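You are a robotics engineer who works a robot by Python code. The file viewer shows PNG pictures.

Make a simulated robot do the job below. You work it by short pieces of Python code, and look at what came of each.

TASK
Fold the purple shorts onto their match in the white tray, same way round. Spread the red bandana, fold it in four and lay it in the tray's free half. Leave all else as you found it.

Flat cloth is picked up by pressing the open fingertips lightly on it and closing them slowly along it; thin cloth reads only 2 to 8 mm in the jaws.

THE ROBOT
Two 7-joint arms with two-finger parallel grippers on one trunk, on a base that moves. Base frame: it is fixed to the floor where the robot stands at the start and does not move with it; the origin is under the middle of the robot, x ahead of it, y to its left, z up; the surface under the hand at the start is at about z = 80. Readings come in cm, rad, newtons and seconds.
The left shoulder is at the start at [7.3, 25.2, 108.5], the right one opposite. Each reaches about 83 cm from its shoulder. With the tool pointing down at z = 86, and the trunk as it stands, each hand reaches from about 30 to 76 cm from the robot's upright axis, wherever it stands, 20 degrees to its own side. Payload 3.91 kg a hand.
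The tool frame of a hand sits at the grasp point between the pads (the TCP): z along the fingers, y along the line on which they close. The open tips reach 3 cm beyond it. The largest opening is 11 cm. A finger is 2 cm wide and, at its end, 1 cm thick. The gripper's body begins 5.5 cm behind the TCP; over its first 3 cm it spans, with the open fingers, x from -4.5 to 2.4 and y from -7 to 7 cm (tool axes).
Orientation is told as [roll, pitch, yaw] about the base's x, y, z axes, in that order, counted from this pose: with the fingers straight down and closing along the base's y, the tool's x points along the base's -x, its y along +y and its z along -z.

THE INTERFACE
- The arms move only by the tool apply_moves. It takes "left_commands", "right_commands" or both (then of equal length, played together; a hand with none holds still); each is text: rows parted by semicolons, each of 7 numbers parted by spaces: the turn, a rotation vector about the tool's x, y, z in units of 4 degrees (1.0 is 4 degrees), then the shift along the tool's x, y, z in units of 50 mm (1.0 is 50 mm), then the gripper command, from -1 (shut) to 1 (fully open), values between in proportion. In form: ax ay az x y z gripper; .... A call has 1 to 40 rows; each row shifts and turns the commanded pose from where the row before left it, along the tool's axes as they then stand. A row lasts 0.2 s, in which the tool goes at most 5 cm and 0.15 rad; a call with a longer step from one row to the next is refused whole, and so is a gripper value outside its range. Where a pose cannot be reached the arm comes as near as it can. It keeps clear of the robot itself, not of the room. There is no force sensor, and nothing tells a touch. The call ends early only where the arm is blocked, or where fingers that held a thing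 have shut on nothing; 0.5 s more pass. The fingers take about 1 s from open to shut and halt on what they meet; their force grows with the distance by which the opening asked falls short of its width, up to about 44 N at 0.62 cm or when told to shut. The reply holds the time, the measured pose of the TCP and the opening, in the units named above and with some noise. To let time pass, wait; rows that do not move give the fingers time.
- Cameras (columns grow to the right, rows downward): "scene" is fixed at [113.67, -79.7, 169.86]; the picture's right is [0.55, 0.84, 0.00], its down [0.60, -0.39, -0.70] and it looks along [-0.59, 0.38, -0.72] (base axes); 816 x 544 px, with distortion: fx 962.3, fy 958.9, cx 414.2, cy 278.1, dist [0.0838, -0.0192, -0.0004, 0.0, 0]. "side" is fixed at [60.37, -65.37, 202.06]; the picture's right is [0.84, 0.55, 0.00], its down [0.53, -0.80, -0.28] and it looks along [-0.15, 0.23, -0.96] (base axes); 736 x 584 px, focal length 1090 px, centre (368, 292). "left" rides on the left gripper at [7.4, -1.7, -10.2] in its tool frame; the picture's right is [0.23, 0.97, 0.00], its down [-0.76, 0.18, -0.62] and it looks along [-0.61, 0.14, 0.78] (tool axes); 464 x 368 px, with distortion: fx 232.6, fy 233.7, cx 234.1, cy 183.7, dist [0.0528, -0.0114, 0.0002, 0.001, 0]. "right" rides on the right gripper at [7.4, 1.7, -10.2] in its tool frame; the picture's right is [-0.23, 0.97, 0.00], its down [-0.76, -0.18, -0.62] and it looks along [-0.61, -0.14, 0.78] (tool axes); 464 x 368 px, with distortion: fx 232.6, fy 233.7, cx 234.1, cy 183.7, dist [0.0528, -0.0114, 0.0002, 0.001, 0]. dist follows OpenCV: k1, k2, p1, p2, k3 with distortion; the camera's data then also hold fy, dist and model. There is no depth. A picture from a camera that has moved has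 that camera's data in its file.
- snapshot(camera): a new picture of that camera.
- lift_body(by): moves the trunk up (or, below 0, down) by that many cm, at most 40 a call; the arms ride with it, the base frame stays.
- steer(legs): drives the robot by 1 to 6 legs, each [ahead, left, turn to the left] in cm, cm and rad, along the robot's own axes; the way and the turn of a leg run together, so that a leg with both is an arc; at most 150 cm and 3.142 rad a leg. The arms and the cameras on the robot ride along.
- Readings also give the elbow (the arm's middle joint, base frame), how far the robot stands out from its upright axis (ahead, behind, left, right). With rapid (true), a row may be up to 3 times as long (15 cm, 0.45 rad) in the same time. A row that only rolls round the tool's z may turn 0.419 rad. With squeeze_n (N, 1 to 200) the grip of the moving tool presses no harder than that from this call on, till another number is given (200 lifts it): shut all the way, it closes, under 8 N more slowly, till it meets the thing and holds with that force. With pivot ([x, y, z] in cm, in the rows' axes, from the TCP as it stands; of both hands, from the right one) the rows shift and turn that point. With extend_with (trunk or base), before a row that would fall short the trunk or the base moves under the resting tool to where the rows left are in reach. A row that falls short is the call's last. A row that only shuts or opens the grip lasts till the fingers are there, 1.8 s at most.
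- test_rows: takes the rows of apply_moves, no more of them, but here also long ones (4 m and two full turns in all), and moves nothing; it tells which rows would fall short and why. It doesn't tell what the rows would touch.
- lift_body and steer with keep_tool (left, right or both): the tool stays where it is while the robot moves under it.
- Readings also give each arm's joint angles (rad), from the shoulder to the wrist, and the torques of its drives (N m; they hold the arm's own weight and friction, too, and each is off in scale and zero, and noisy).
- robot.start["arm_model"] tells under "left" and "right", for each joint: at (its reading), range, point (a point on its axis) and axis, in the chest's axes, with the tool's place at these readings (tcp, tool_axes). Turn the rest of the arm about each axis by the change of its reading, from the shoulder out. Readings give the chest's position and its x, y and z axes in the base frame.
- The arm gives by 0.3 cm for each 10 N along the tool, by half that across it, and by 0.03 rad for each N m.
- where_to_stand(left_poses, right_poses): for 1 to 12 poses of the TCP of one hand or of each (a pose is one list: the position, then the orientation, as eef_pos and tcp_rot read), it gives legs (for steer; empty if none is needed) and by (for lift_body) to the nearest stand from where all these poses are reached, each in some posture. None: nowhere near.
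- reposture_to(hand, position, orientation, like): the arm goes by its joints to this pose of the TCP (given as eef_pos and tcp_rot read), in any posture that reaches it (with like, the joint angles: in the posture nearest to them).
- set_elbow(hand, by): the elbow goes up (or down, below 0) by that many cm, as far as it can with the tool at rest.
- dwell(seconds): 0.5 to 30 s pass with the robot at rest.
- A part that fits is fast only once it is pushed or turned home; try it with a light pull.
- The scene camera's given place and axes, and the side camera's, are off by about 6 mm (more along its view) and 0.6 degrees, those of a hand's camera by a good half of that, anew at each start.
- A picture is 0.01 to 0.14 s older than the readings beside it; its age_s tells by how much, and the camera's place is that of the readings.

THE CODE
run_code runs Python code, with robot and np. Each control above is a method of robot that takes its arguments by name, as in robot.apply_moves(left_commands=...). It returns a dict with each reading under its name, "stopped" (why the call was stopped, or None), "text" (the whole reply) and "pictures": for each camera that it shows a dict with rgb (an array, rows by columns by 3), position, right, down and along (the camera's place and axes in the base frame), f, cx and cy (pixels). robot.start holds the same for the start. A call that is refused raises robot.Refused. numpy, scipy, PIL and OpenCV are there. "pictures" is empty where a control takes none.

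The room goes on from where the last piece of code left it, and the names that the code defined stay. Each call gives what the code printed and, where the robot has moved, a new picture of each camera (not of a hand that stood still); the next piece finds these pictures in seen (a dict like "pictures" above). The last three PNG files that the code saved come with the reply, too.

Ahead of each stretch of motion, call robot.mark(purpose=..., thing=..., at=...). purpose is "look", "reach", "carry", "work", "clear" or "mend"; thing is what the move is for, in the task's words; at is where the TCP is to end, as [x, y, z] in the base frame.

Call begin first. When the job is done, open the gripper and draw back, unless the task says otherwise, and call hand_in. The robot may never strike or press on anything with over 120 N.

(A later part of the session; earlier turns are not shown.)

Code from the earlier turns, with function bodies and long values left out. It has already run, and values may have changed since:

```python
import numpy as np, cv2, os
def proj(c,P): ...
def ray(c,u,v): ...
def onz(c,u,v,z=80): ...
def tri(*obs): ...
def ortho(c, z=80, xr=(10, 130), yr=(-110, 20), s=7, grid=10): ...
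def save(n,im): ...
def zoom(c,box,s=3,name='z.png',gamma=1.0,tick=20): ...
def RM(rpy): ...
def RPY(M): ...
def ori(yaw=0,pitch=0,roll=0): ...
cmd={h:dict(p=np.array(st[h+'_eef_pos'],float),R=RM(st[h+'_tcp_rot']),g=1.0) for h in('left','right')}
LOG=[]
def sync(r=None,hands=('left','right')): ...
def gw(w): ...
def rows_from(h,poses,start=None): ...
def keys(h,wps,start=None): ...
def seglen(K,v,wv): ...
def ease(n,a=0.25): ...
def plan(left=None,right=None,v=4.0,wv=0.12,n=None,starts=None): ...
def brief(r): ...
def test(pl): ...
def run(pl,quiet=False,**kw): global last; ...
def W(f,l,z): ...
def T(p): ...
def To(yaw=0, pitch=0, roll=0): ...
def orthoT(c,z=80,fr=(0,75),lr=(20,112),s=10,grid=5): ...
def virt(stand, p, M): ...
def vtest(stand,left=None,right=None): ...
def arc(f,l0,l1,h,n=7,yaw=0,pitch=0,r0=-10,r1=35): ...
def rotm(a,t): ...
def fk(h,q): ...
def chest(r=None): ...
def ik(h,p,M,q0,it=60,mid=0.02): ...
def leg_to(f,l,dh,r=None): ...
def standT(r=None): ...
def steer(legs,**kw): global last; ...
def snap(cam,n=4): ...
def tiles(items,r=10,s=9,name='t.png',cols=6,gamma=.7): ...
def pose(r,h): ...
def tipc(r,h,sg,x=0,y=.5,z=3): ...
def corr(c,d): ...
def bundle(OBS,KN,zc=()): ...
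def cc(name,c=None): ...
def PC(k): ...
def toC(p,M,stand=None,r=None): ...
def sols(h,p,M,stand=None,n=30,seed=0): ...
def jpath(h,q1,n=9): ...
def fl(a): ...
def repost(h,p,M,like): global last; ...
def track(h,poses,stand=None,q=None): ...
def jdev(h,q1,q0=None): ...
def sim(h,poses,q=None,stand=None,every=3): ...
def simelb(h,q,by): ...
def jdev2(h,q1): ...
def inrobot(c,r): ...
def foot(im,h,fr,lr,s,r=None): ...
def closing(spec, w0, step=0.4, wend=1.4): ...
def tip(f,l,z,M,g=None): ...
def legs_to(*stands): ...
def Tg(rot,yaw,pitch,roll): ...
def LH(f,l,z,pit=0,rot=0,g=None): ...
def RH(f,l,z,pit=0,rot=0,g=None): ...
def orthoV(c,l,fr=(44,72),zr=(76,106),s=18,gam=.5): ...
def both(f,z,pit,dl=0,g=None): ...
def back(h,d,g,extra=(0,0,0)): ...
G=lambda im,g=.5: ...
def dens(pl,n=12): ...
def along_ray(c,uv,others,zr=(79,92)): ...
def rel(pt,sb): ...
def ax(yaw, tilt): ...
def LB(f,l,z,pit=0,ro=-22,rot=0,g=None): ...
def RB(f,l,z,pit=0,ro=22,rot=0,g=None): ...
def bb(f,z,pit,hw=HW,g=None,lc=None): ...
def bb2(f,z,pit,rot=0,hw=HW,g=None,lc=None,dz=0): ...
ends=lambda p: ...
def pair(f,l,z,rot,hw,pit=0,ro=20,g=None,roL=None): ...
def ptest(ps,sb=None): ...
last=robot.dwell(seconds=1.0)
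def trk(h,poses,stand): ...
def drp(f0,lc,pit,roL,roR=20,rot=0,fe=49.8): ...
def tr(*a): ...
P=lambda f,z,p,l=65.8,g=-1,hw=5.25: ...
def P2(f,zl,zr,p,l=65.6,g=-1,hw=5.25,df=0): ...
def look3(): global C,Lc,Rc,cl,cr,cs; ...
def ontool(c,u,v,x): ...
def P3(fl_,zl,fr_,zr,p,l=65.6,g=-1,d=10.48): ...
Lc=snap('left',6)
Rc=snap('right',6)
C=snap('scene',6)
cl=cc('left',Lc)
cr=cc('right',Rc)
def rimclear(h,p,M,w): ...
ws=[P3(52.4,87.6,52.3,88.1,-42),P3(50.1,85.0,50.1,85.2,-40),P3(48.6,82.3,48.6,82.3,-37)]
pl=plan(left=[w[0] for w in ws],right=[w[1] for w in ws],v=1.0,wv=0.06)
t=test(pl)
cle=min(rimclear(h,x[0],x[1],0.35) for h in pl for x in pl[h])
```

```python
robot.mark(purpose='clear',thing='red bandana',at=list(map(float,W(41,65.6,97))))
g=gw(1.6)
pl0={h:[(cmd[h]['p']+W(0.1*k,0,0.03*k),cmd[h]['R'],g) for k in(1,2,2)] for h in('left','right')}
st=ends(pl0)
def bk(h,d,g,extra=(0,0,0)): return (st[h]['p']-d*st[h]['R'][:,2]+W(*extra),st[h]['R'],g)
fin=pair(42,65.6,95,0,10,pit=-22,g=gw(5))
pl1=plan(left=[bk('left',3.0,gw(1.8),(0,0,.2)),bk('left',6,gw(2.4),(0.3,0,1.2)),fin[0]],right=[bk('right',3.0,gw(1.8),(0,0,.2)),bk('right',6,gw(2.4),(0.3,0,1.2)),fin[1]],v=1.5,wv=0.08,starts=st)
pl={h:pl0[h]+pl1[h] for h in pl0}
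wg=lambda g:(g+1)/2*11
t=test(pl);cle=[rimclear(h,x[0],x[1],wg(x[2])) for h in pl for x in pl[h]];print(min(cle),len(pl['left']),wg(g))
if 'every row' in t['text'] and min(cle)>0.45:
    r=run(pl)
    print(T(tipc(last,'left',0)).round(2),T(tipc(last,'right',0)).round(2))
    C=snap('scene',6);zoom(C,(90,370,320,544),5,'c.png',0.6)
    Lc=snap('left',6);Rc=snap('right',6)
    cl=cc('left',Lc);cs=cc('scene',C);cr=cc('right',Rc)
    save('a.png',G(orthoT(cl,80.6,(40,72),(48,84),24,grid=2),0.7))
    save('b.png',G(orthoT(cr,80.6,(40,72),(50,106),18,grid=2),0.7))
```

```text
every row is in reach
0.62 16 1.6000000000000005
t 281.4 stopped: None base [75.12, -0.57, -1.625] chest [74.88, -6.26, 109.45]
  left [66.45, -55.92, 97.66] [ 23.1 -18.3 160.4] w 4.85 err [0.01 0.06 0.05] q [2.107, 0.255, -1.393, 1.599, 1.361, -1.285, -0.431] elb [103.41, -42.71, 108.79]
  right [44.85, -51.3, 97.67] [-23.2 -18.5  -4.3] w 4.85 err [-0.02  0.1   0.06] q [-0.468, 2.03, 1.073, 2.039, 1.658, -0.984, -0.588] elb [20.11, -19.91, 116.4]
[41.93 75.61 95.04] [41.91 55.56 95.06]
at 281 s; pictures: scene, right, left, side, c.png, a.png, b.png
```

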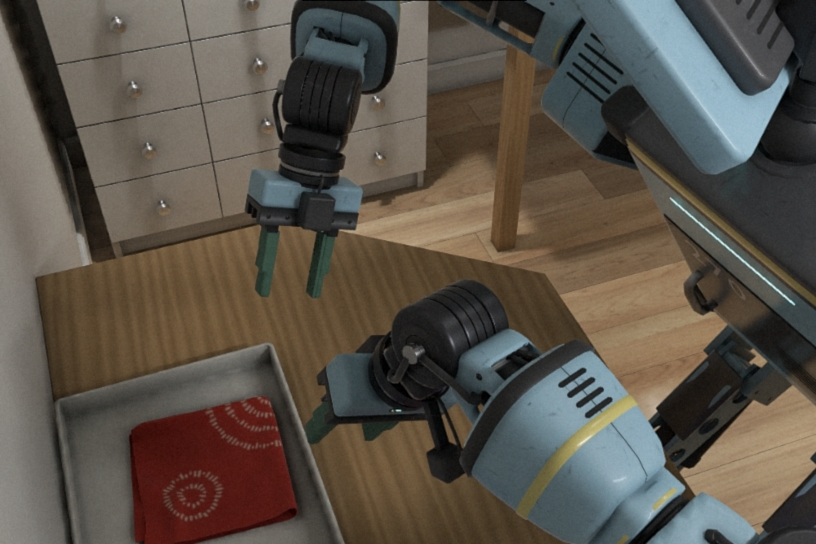

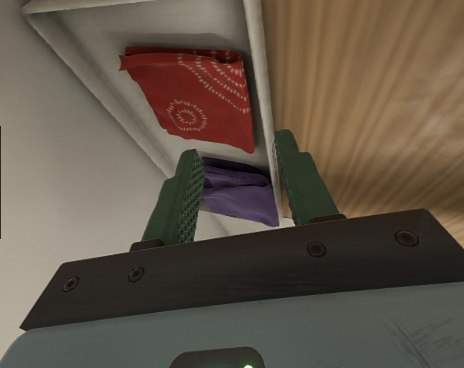

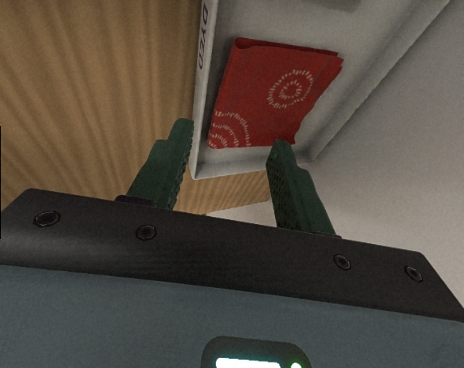

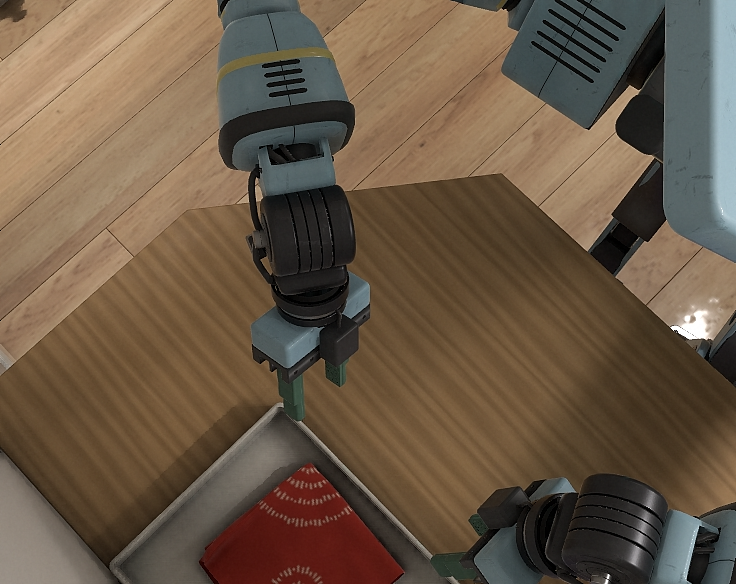

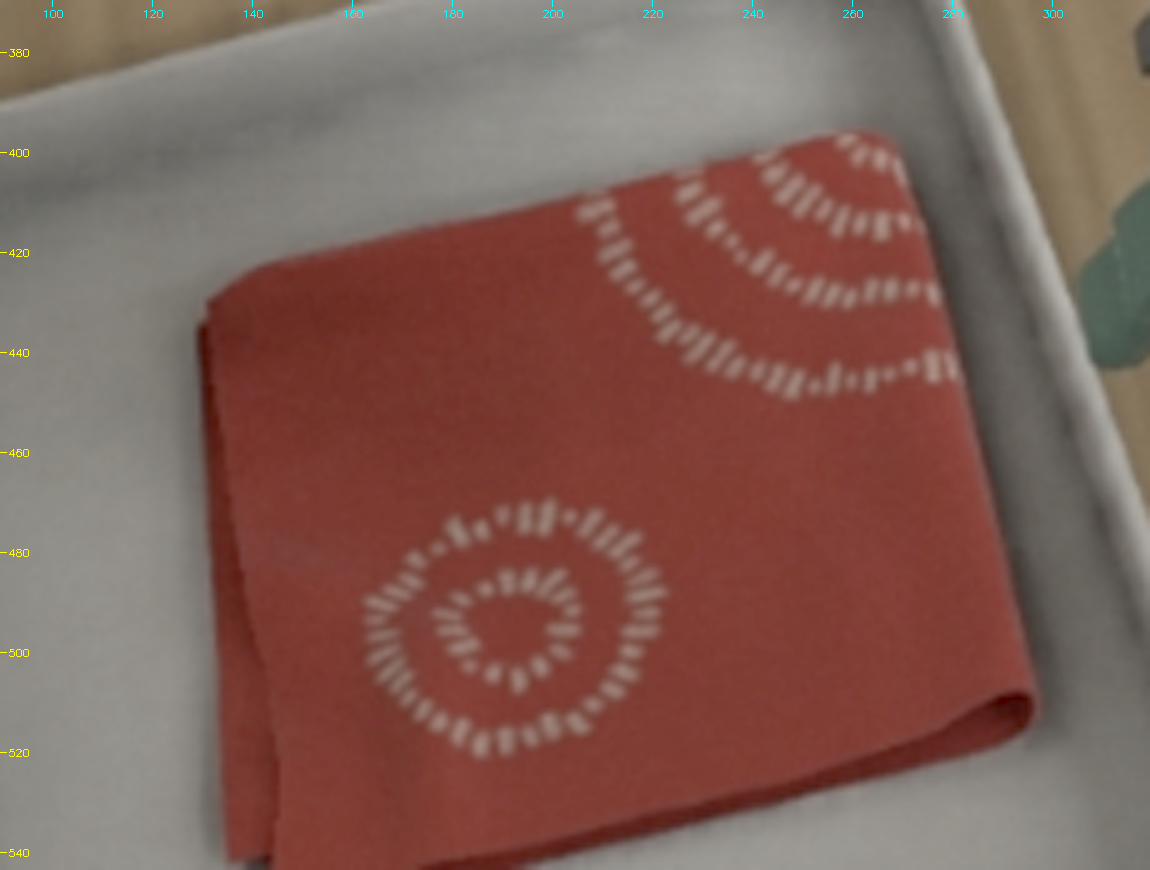

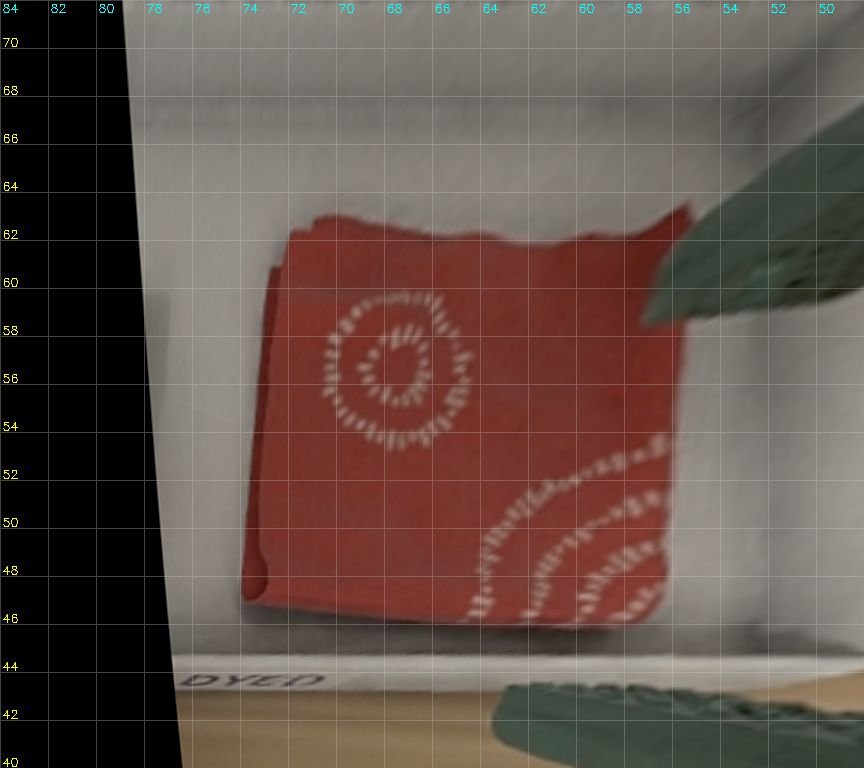

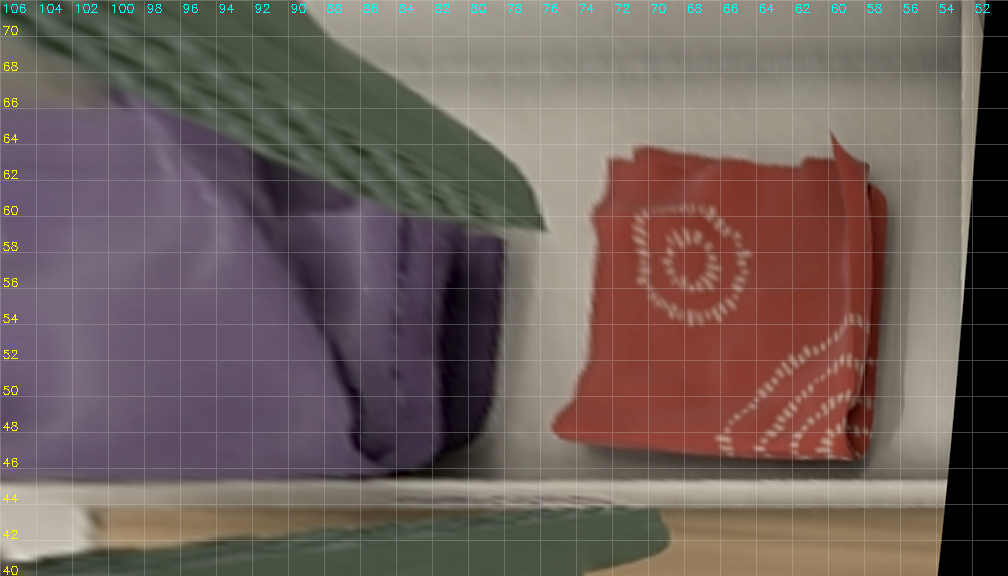

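```python
Rc=snap('right',10);zoom(Rc,(185,140,300,240),9,'r.png',0.6)
S=cc('side',snap('side',6));save('s.png',G(orthoT(S,83.2,(35,75),(40,85),18),0.8))
print(len(LOG),[ (i,r['time_s']) for i,r in enumerate(LOG) if 124<r['time_s']<137])
ims=[]
for r in LOG:
    if 128<r['time_s']<133:
        for h in('left','right'):
            if h in r['pictures']: ims.append(G(r['pictures'][h]['rgb'],0.7))
print(len(ims))
if ims: save('old.png',cv2.resize(np.vstack([np.hstack(ims[i:i+2]) for i in range(0,len(ims)-1,2)]),None,fx=1.5,fy=1.5,interpolation=cv2.INTER_CUBIC))
```

```text
67 [(25, 124.1), (26, 125.2), (27, 128.8), (28, 132.1), (29, 136.0)]
0
at 281 s; pictures: r.png, s.png
```

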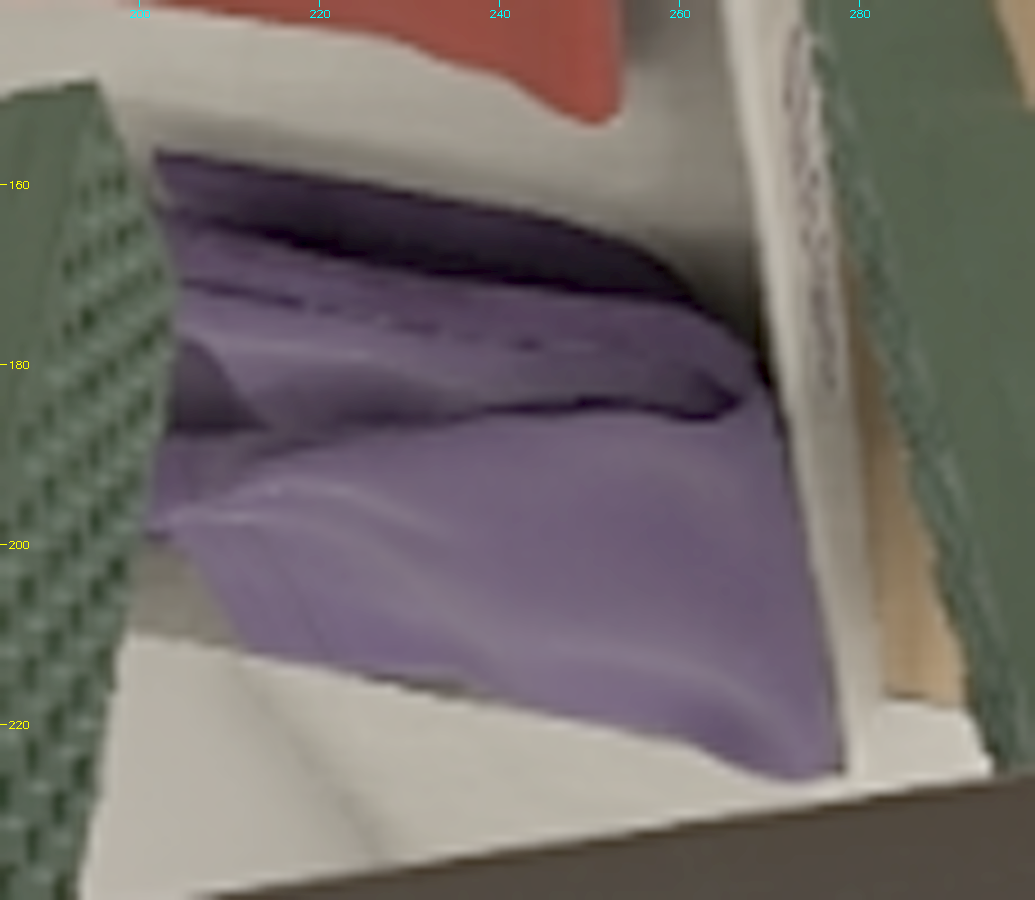

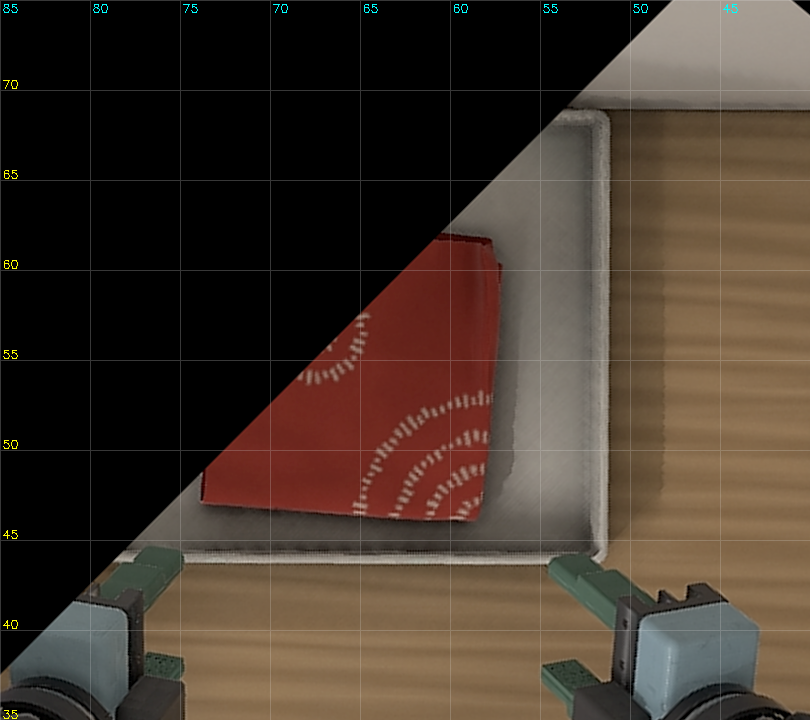

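```python
fin=pair(33,66,101,0,13,pit=-20,g=1.0)
pl=plan(left=[fin[0]],right=[fin[1]],v=2.5,wv=0.08)
t=test(pl);e=trk('right',[x[:2] for x in pl['right']],None);print(e)
if 'every row' in t['text'] and e[0]<0.5:
    robot.mark(purpose='clear',thing='red bandana',at=list(map(float,fin[1][0])))
    r=run(pl)
    Rc=snap('right',8);zoom(Rc,(100,40,300,240),5,'r.png',0.6)
    save('b.png',G(orthoT(cc('right',Rc),82.5,(40,72),(50,106),18,grid=2),0.7))
```

```text
every row is in reach
(np.float64(0.0), np.float64(2.05), np.float64(1.88))
t 282.9 stopped: None base [75.12, -0.57, -1.625] chest [74.9, -6.21, 109.75]
  left [71.66, -47.86, 103.66] [ 21.1 -18.8 161.1] w 11.0 err [0.04 0.11 0.01] q [2.196, 0.422, -1.309, 1.936, 1.494, -1.407, -0.241] elb [109.0, -41.39, 112.3]
  right [44.14, -42.03, 103.63] [-21.5 -18.8  -4.5] w 11.0 err [-0.04  0.11 -0.02] q [-0.265, 1.817, 1.143, 2.278, 1.78, -1.225, -0.538] elb [17.49, -13.0, 115.29]
at 283 s; pictures: scene, right, left, side, r.png, b.png
```

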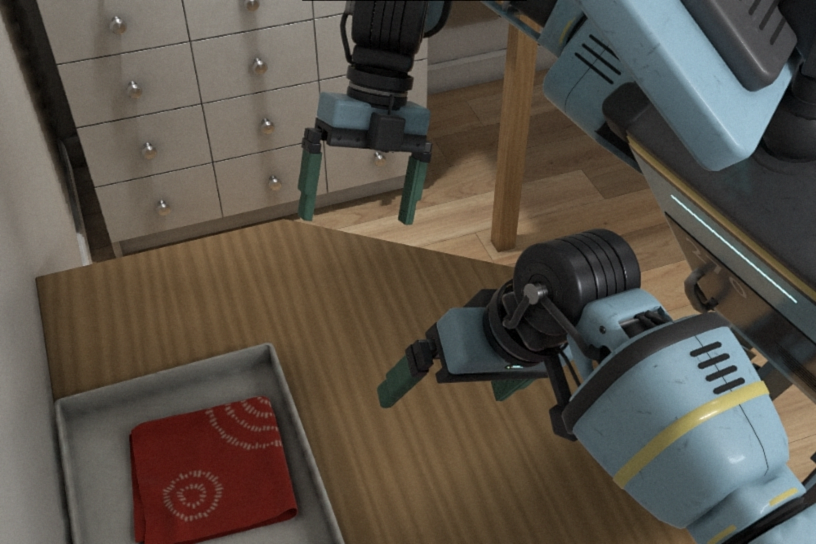

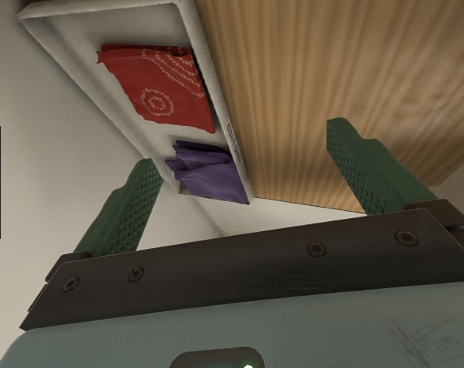

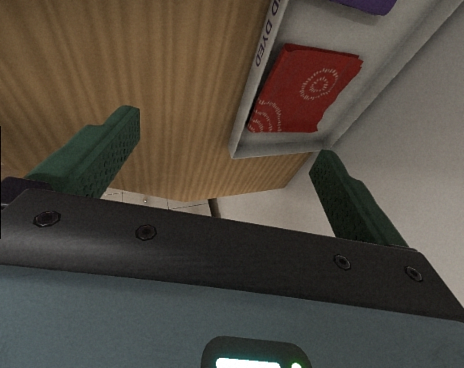

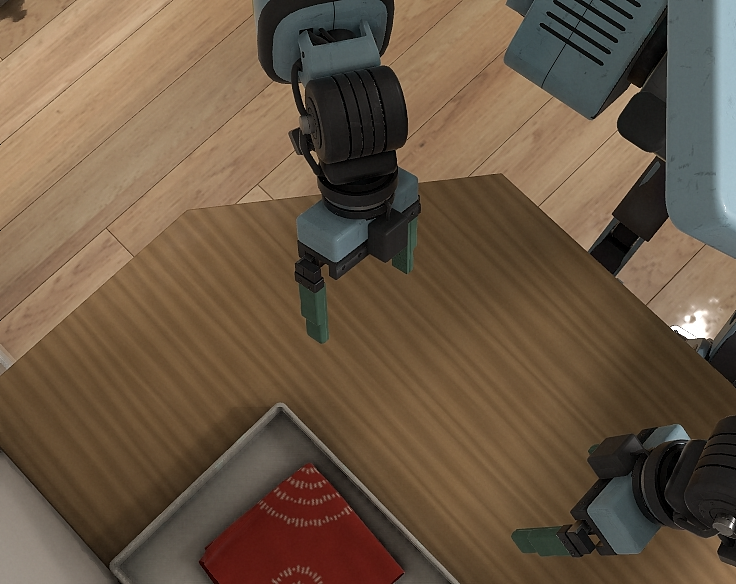

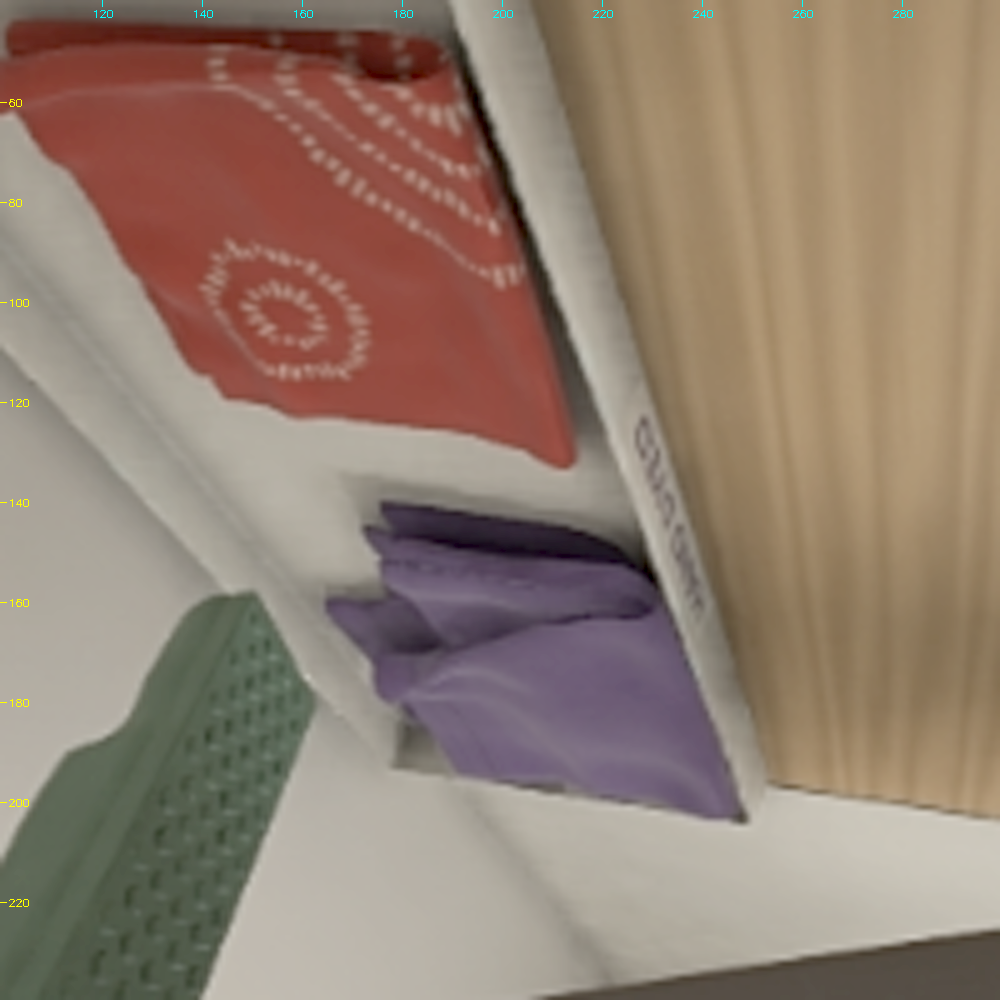

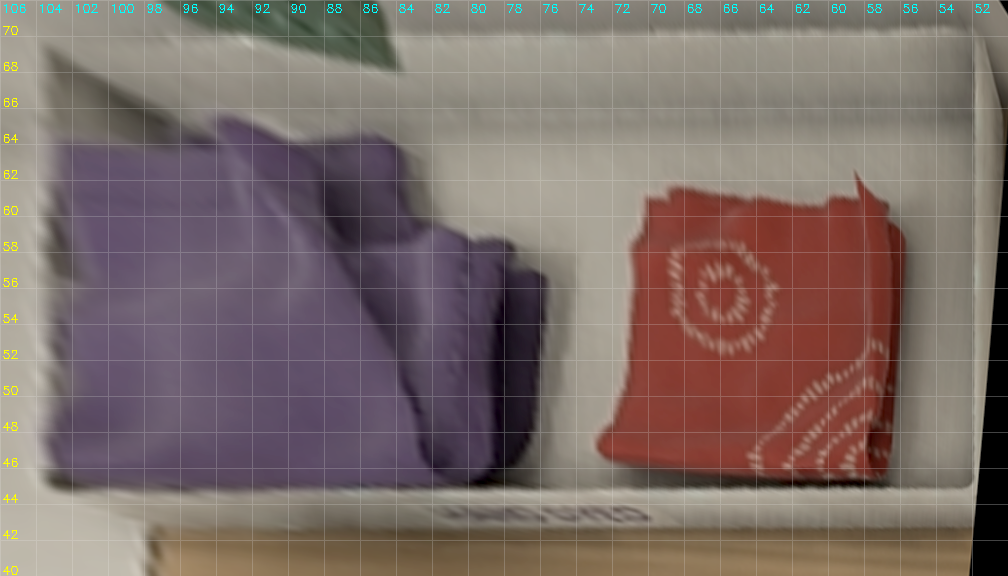

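```python
cr2=cc('right',Rc)
tr((cr,201,198),(cr2,175.5,177.5))
tr((cr,201.5,156),(cr2,176,140))
tr((cr,266,184),(cr2,229.5,161))
tr((cr,275,226),(cr2,246,203))
tr((cr,212,212),(cr2,191,194.5))
tr((cr,214,187),(cr2,188,169))
Lc=snap('left',8);zoom(Lc,(270,0,420,70),8,'l.png',0.5)
```

```text
[58.8 84.1 86.9] [0.17 0.17]
[59.7 79.5 79.6] [0. 0.]
[45.5 80.8 83. ] [0.01 0.01]
[ 45.1 100.1  83.7] [0.06 0.06]
[ 62.8 100.5  83.5] [0.09 0.09]
[58.  86.2 82.9] [0.17 0.17]
at 283 s; pictures: l.png
```

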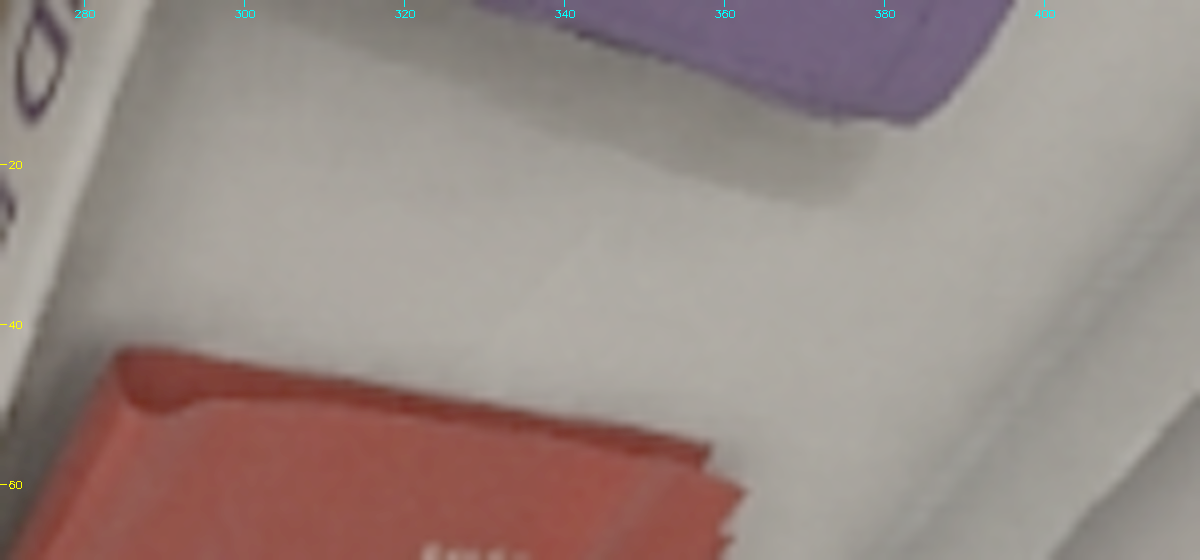

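```python
p0,M0=pose(last,'right')
def camat(t):
    r=min(LOG,key=lambda r:abs(r['time_s']-t));p,M=pose(r,'right');c=dict(cr2);Q=M@M0.T
    c['position']=p+Q@(cr2['position']-p0)
    for k in('right','down','along'): c[k]=Q@cr2[k]
    return c
c262=camat(261.5);c271=camat(270.8);c255=camat(255.2)
for uv in[(330,196),(323,174),(362,170),(366,189),(378,186),(377,169)]:
    for uv2 in[(175.5,177.5),(165,160),(172,145),(176,140),(176,152)]:
        o=tri((c262,*uv),(cr2,*uv2))
        if np.max(o[1])<0.45: print(uv,uv2,T(o[0]).round(1),np.round(o[1],2))
print([ (z,T(onz(cr2,175.5,177.5,z)).round(1)) for z in(82,83,84,85,86,87)])
for z in(83,84,85,86,87):
    q=onz(cr2,175.5,177.5,z);print(z,[proj(c,q[None])[0].round(0) for c in(c255,c262,c271,cr)])
zoom(Rc,(155,130,260,210),11,'r.png',0.55)
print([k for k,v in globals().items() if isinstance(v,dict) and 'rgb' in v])
import os;print(sorted(os.listdir('.'))[:200])
```

```text
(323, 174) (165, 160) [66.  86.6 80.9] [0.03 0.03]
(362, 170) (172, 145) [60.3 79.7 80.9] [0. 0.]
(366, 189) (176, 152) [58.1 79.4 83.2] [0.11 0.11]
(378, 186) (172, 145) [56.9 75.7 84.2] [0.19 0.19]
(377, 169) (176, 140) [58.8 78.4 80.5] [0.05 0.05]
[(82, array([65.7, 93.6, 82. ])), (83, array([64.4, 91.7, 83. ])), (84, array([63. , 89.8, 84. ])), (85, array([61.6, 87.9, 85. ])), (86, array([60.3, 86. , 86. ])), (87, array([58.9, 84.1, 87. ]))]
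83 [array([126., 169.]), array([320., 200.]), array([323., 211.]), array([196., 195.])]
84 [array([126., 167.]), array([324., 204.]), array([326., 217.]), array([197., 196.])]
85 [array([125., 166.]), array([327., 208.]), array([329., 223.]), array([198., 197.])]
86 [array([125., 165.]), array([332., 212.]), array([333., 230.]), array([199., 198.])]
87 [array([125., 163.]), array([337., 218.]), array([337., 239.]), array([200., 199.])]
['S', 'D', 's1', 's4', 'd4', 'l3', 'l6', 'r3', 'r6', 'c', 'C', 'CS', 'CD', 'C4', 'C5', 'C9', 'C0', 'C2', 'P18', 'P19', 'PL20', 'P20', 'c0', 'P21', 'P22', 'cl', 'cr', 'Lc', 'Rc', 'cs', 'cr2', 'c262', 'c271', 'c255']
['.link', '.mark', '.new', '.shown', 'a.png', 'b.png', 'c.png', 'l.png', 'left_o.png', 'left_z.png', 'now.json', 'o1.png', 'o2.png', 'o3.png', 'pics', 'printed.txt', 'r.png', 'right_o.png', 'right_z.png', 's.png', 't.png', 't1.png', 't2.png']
at 283 s; pictures: r.png
```

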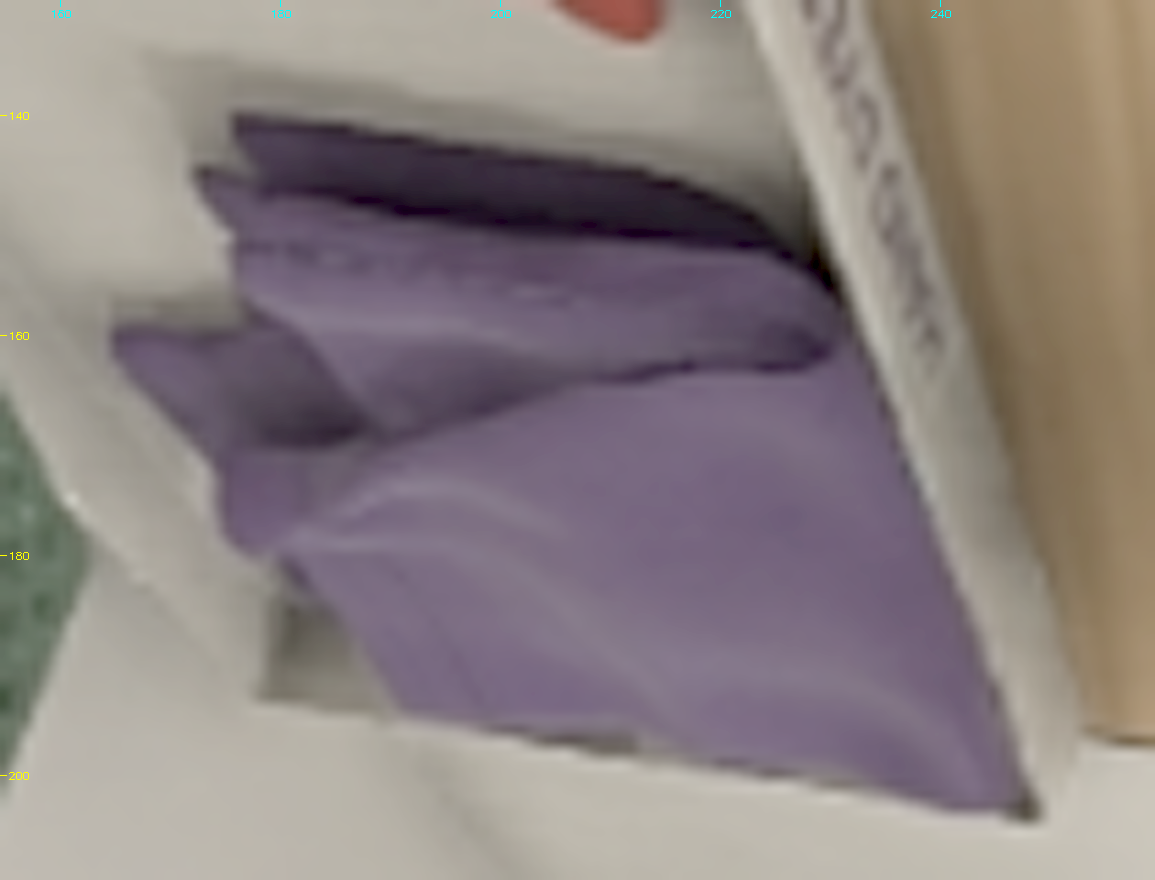

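Request:
hand_in()

```text
Handed in.
```

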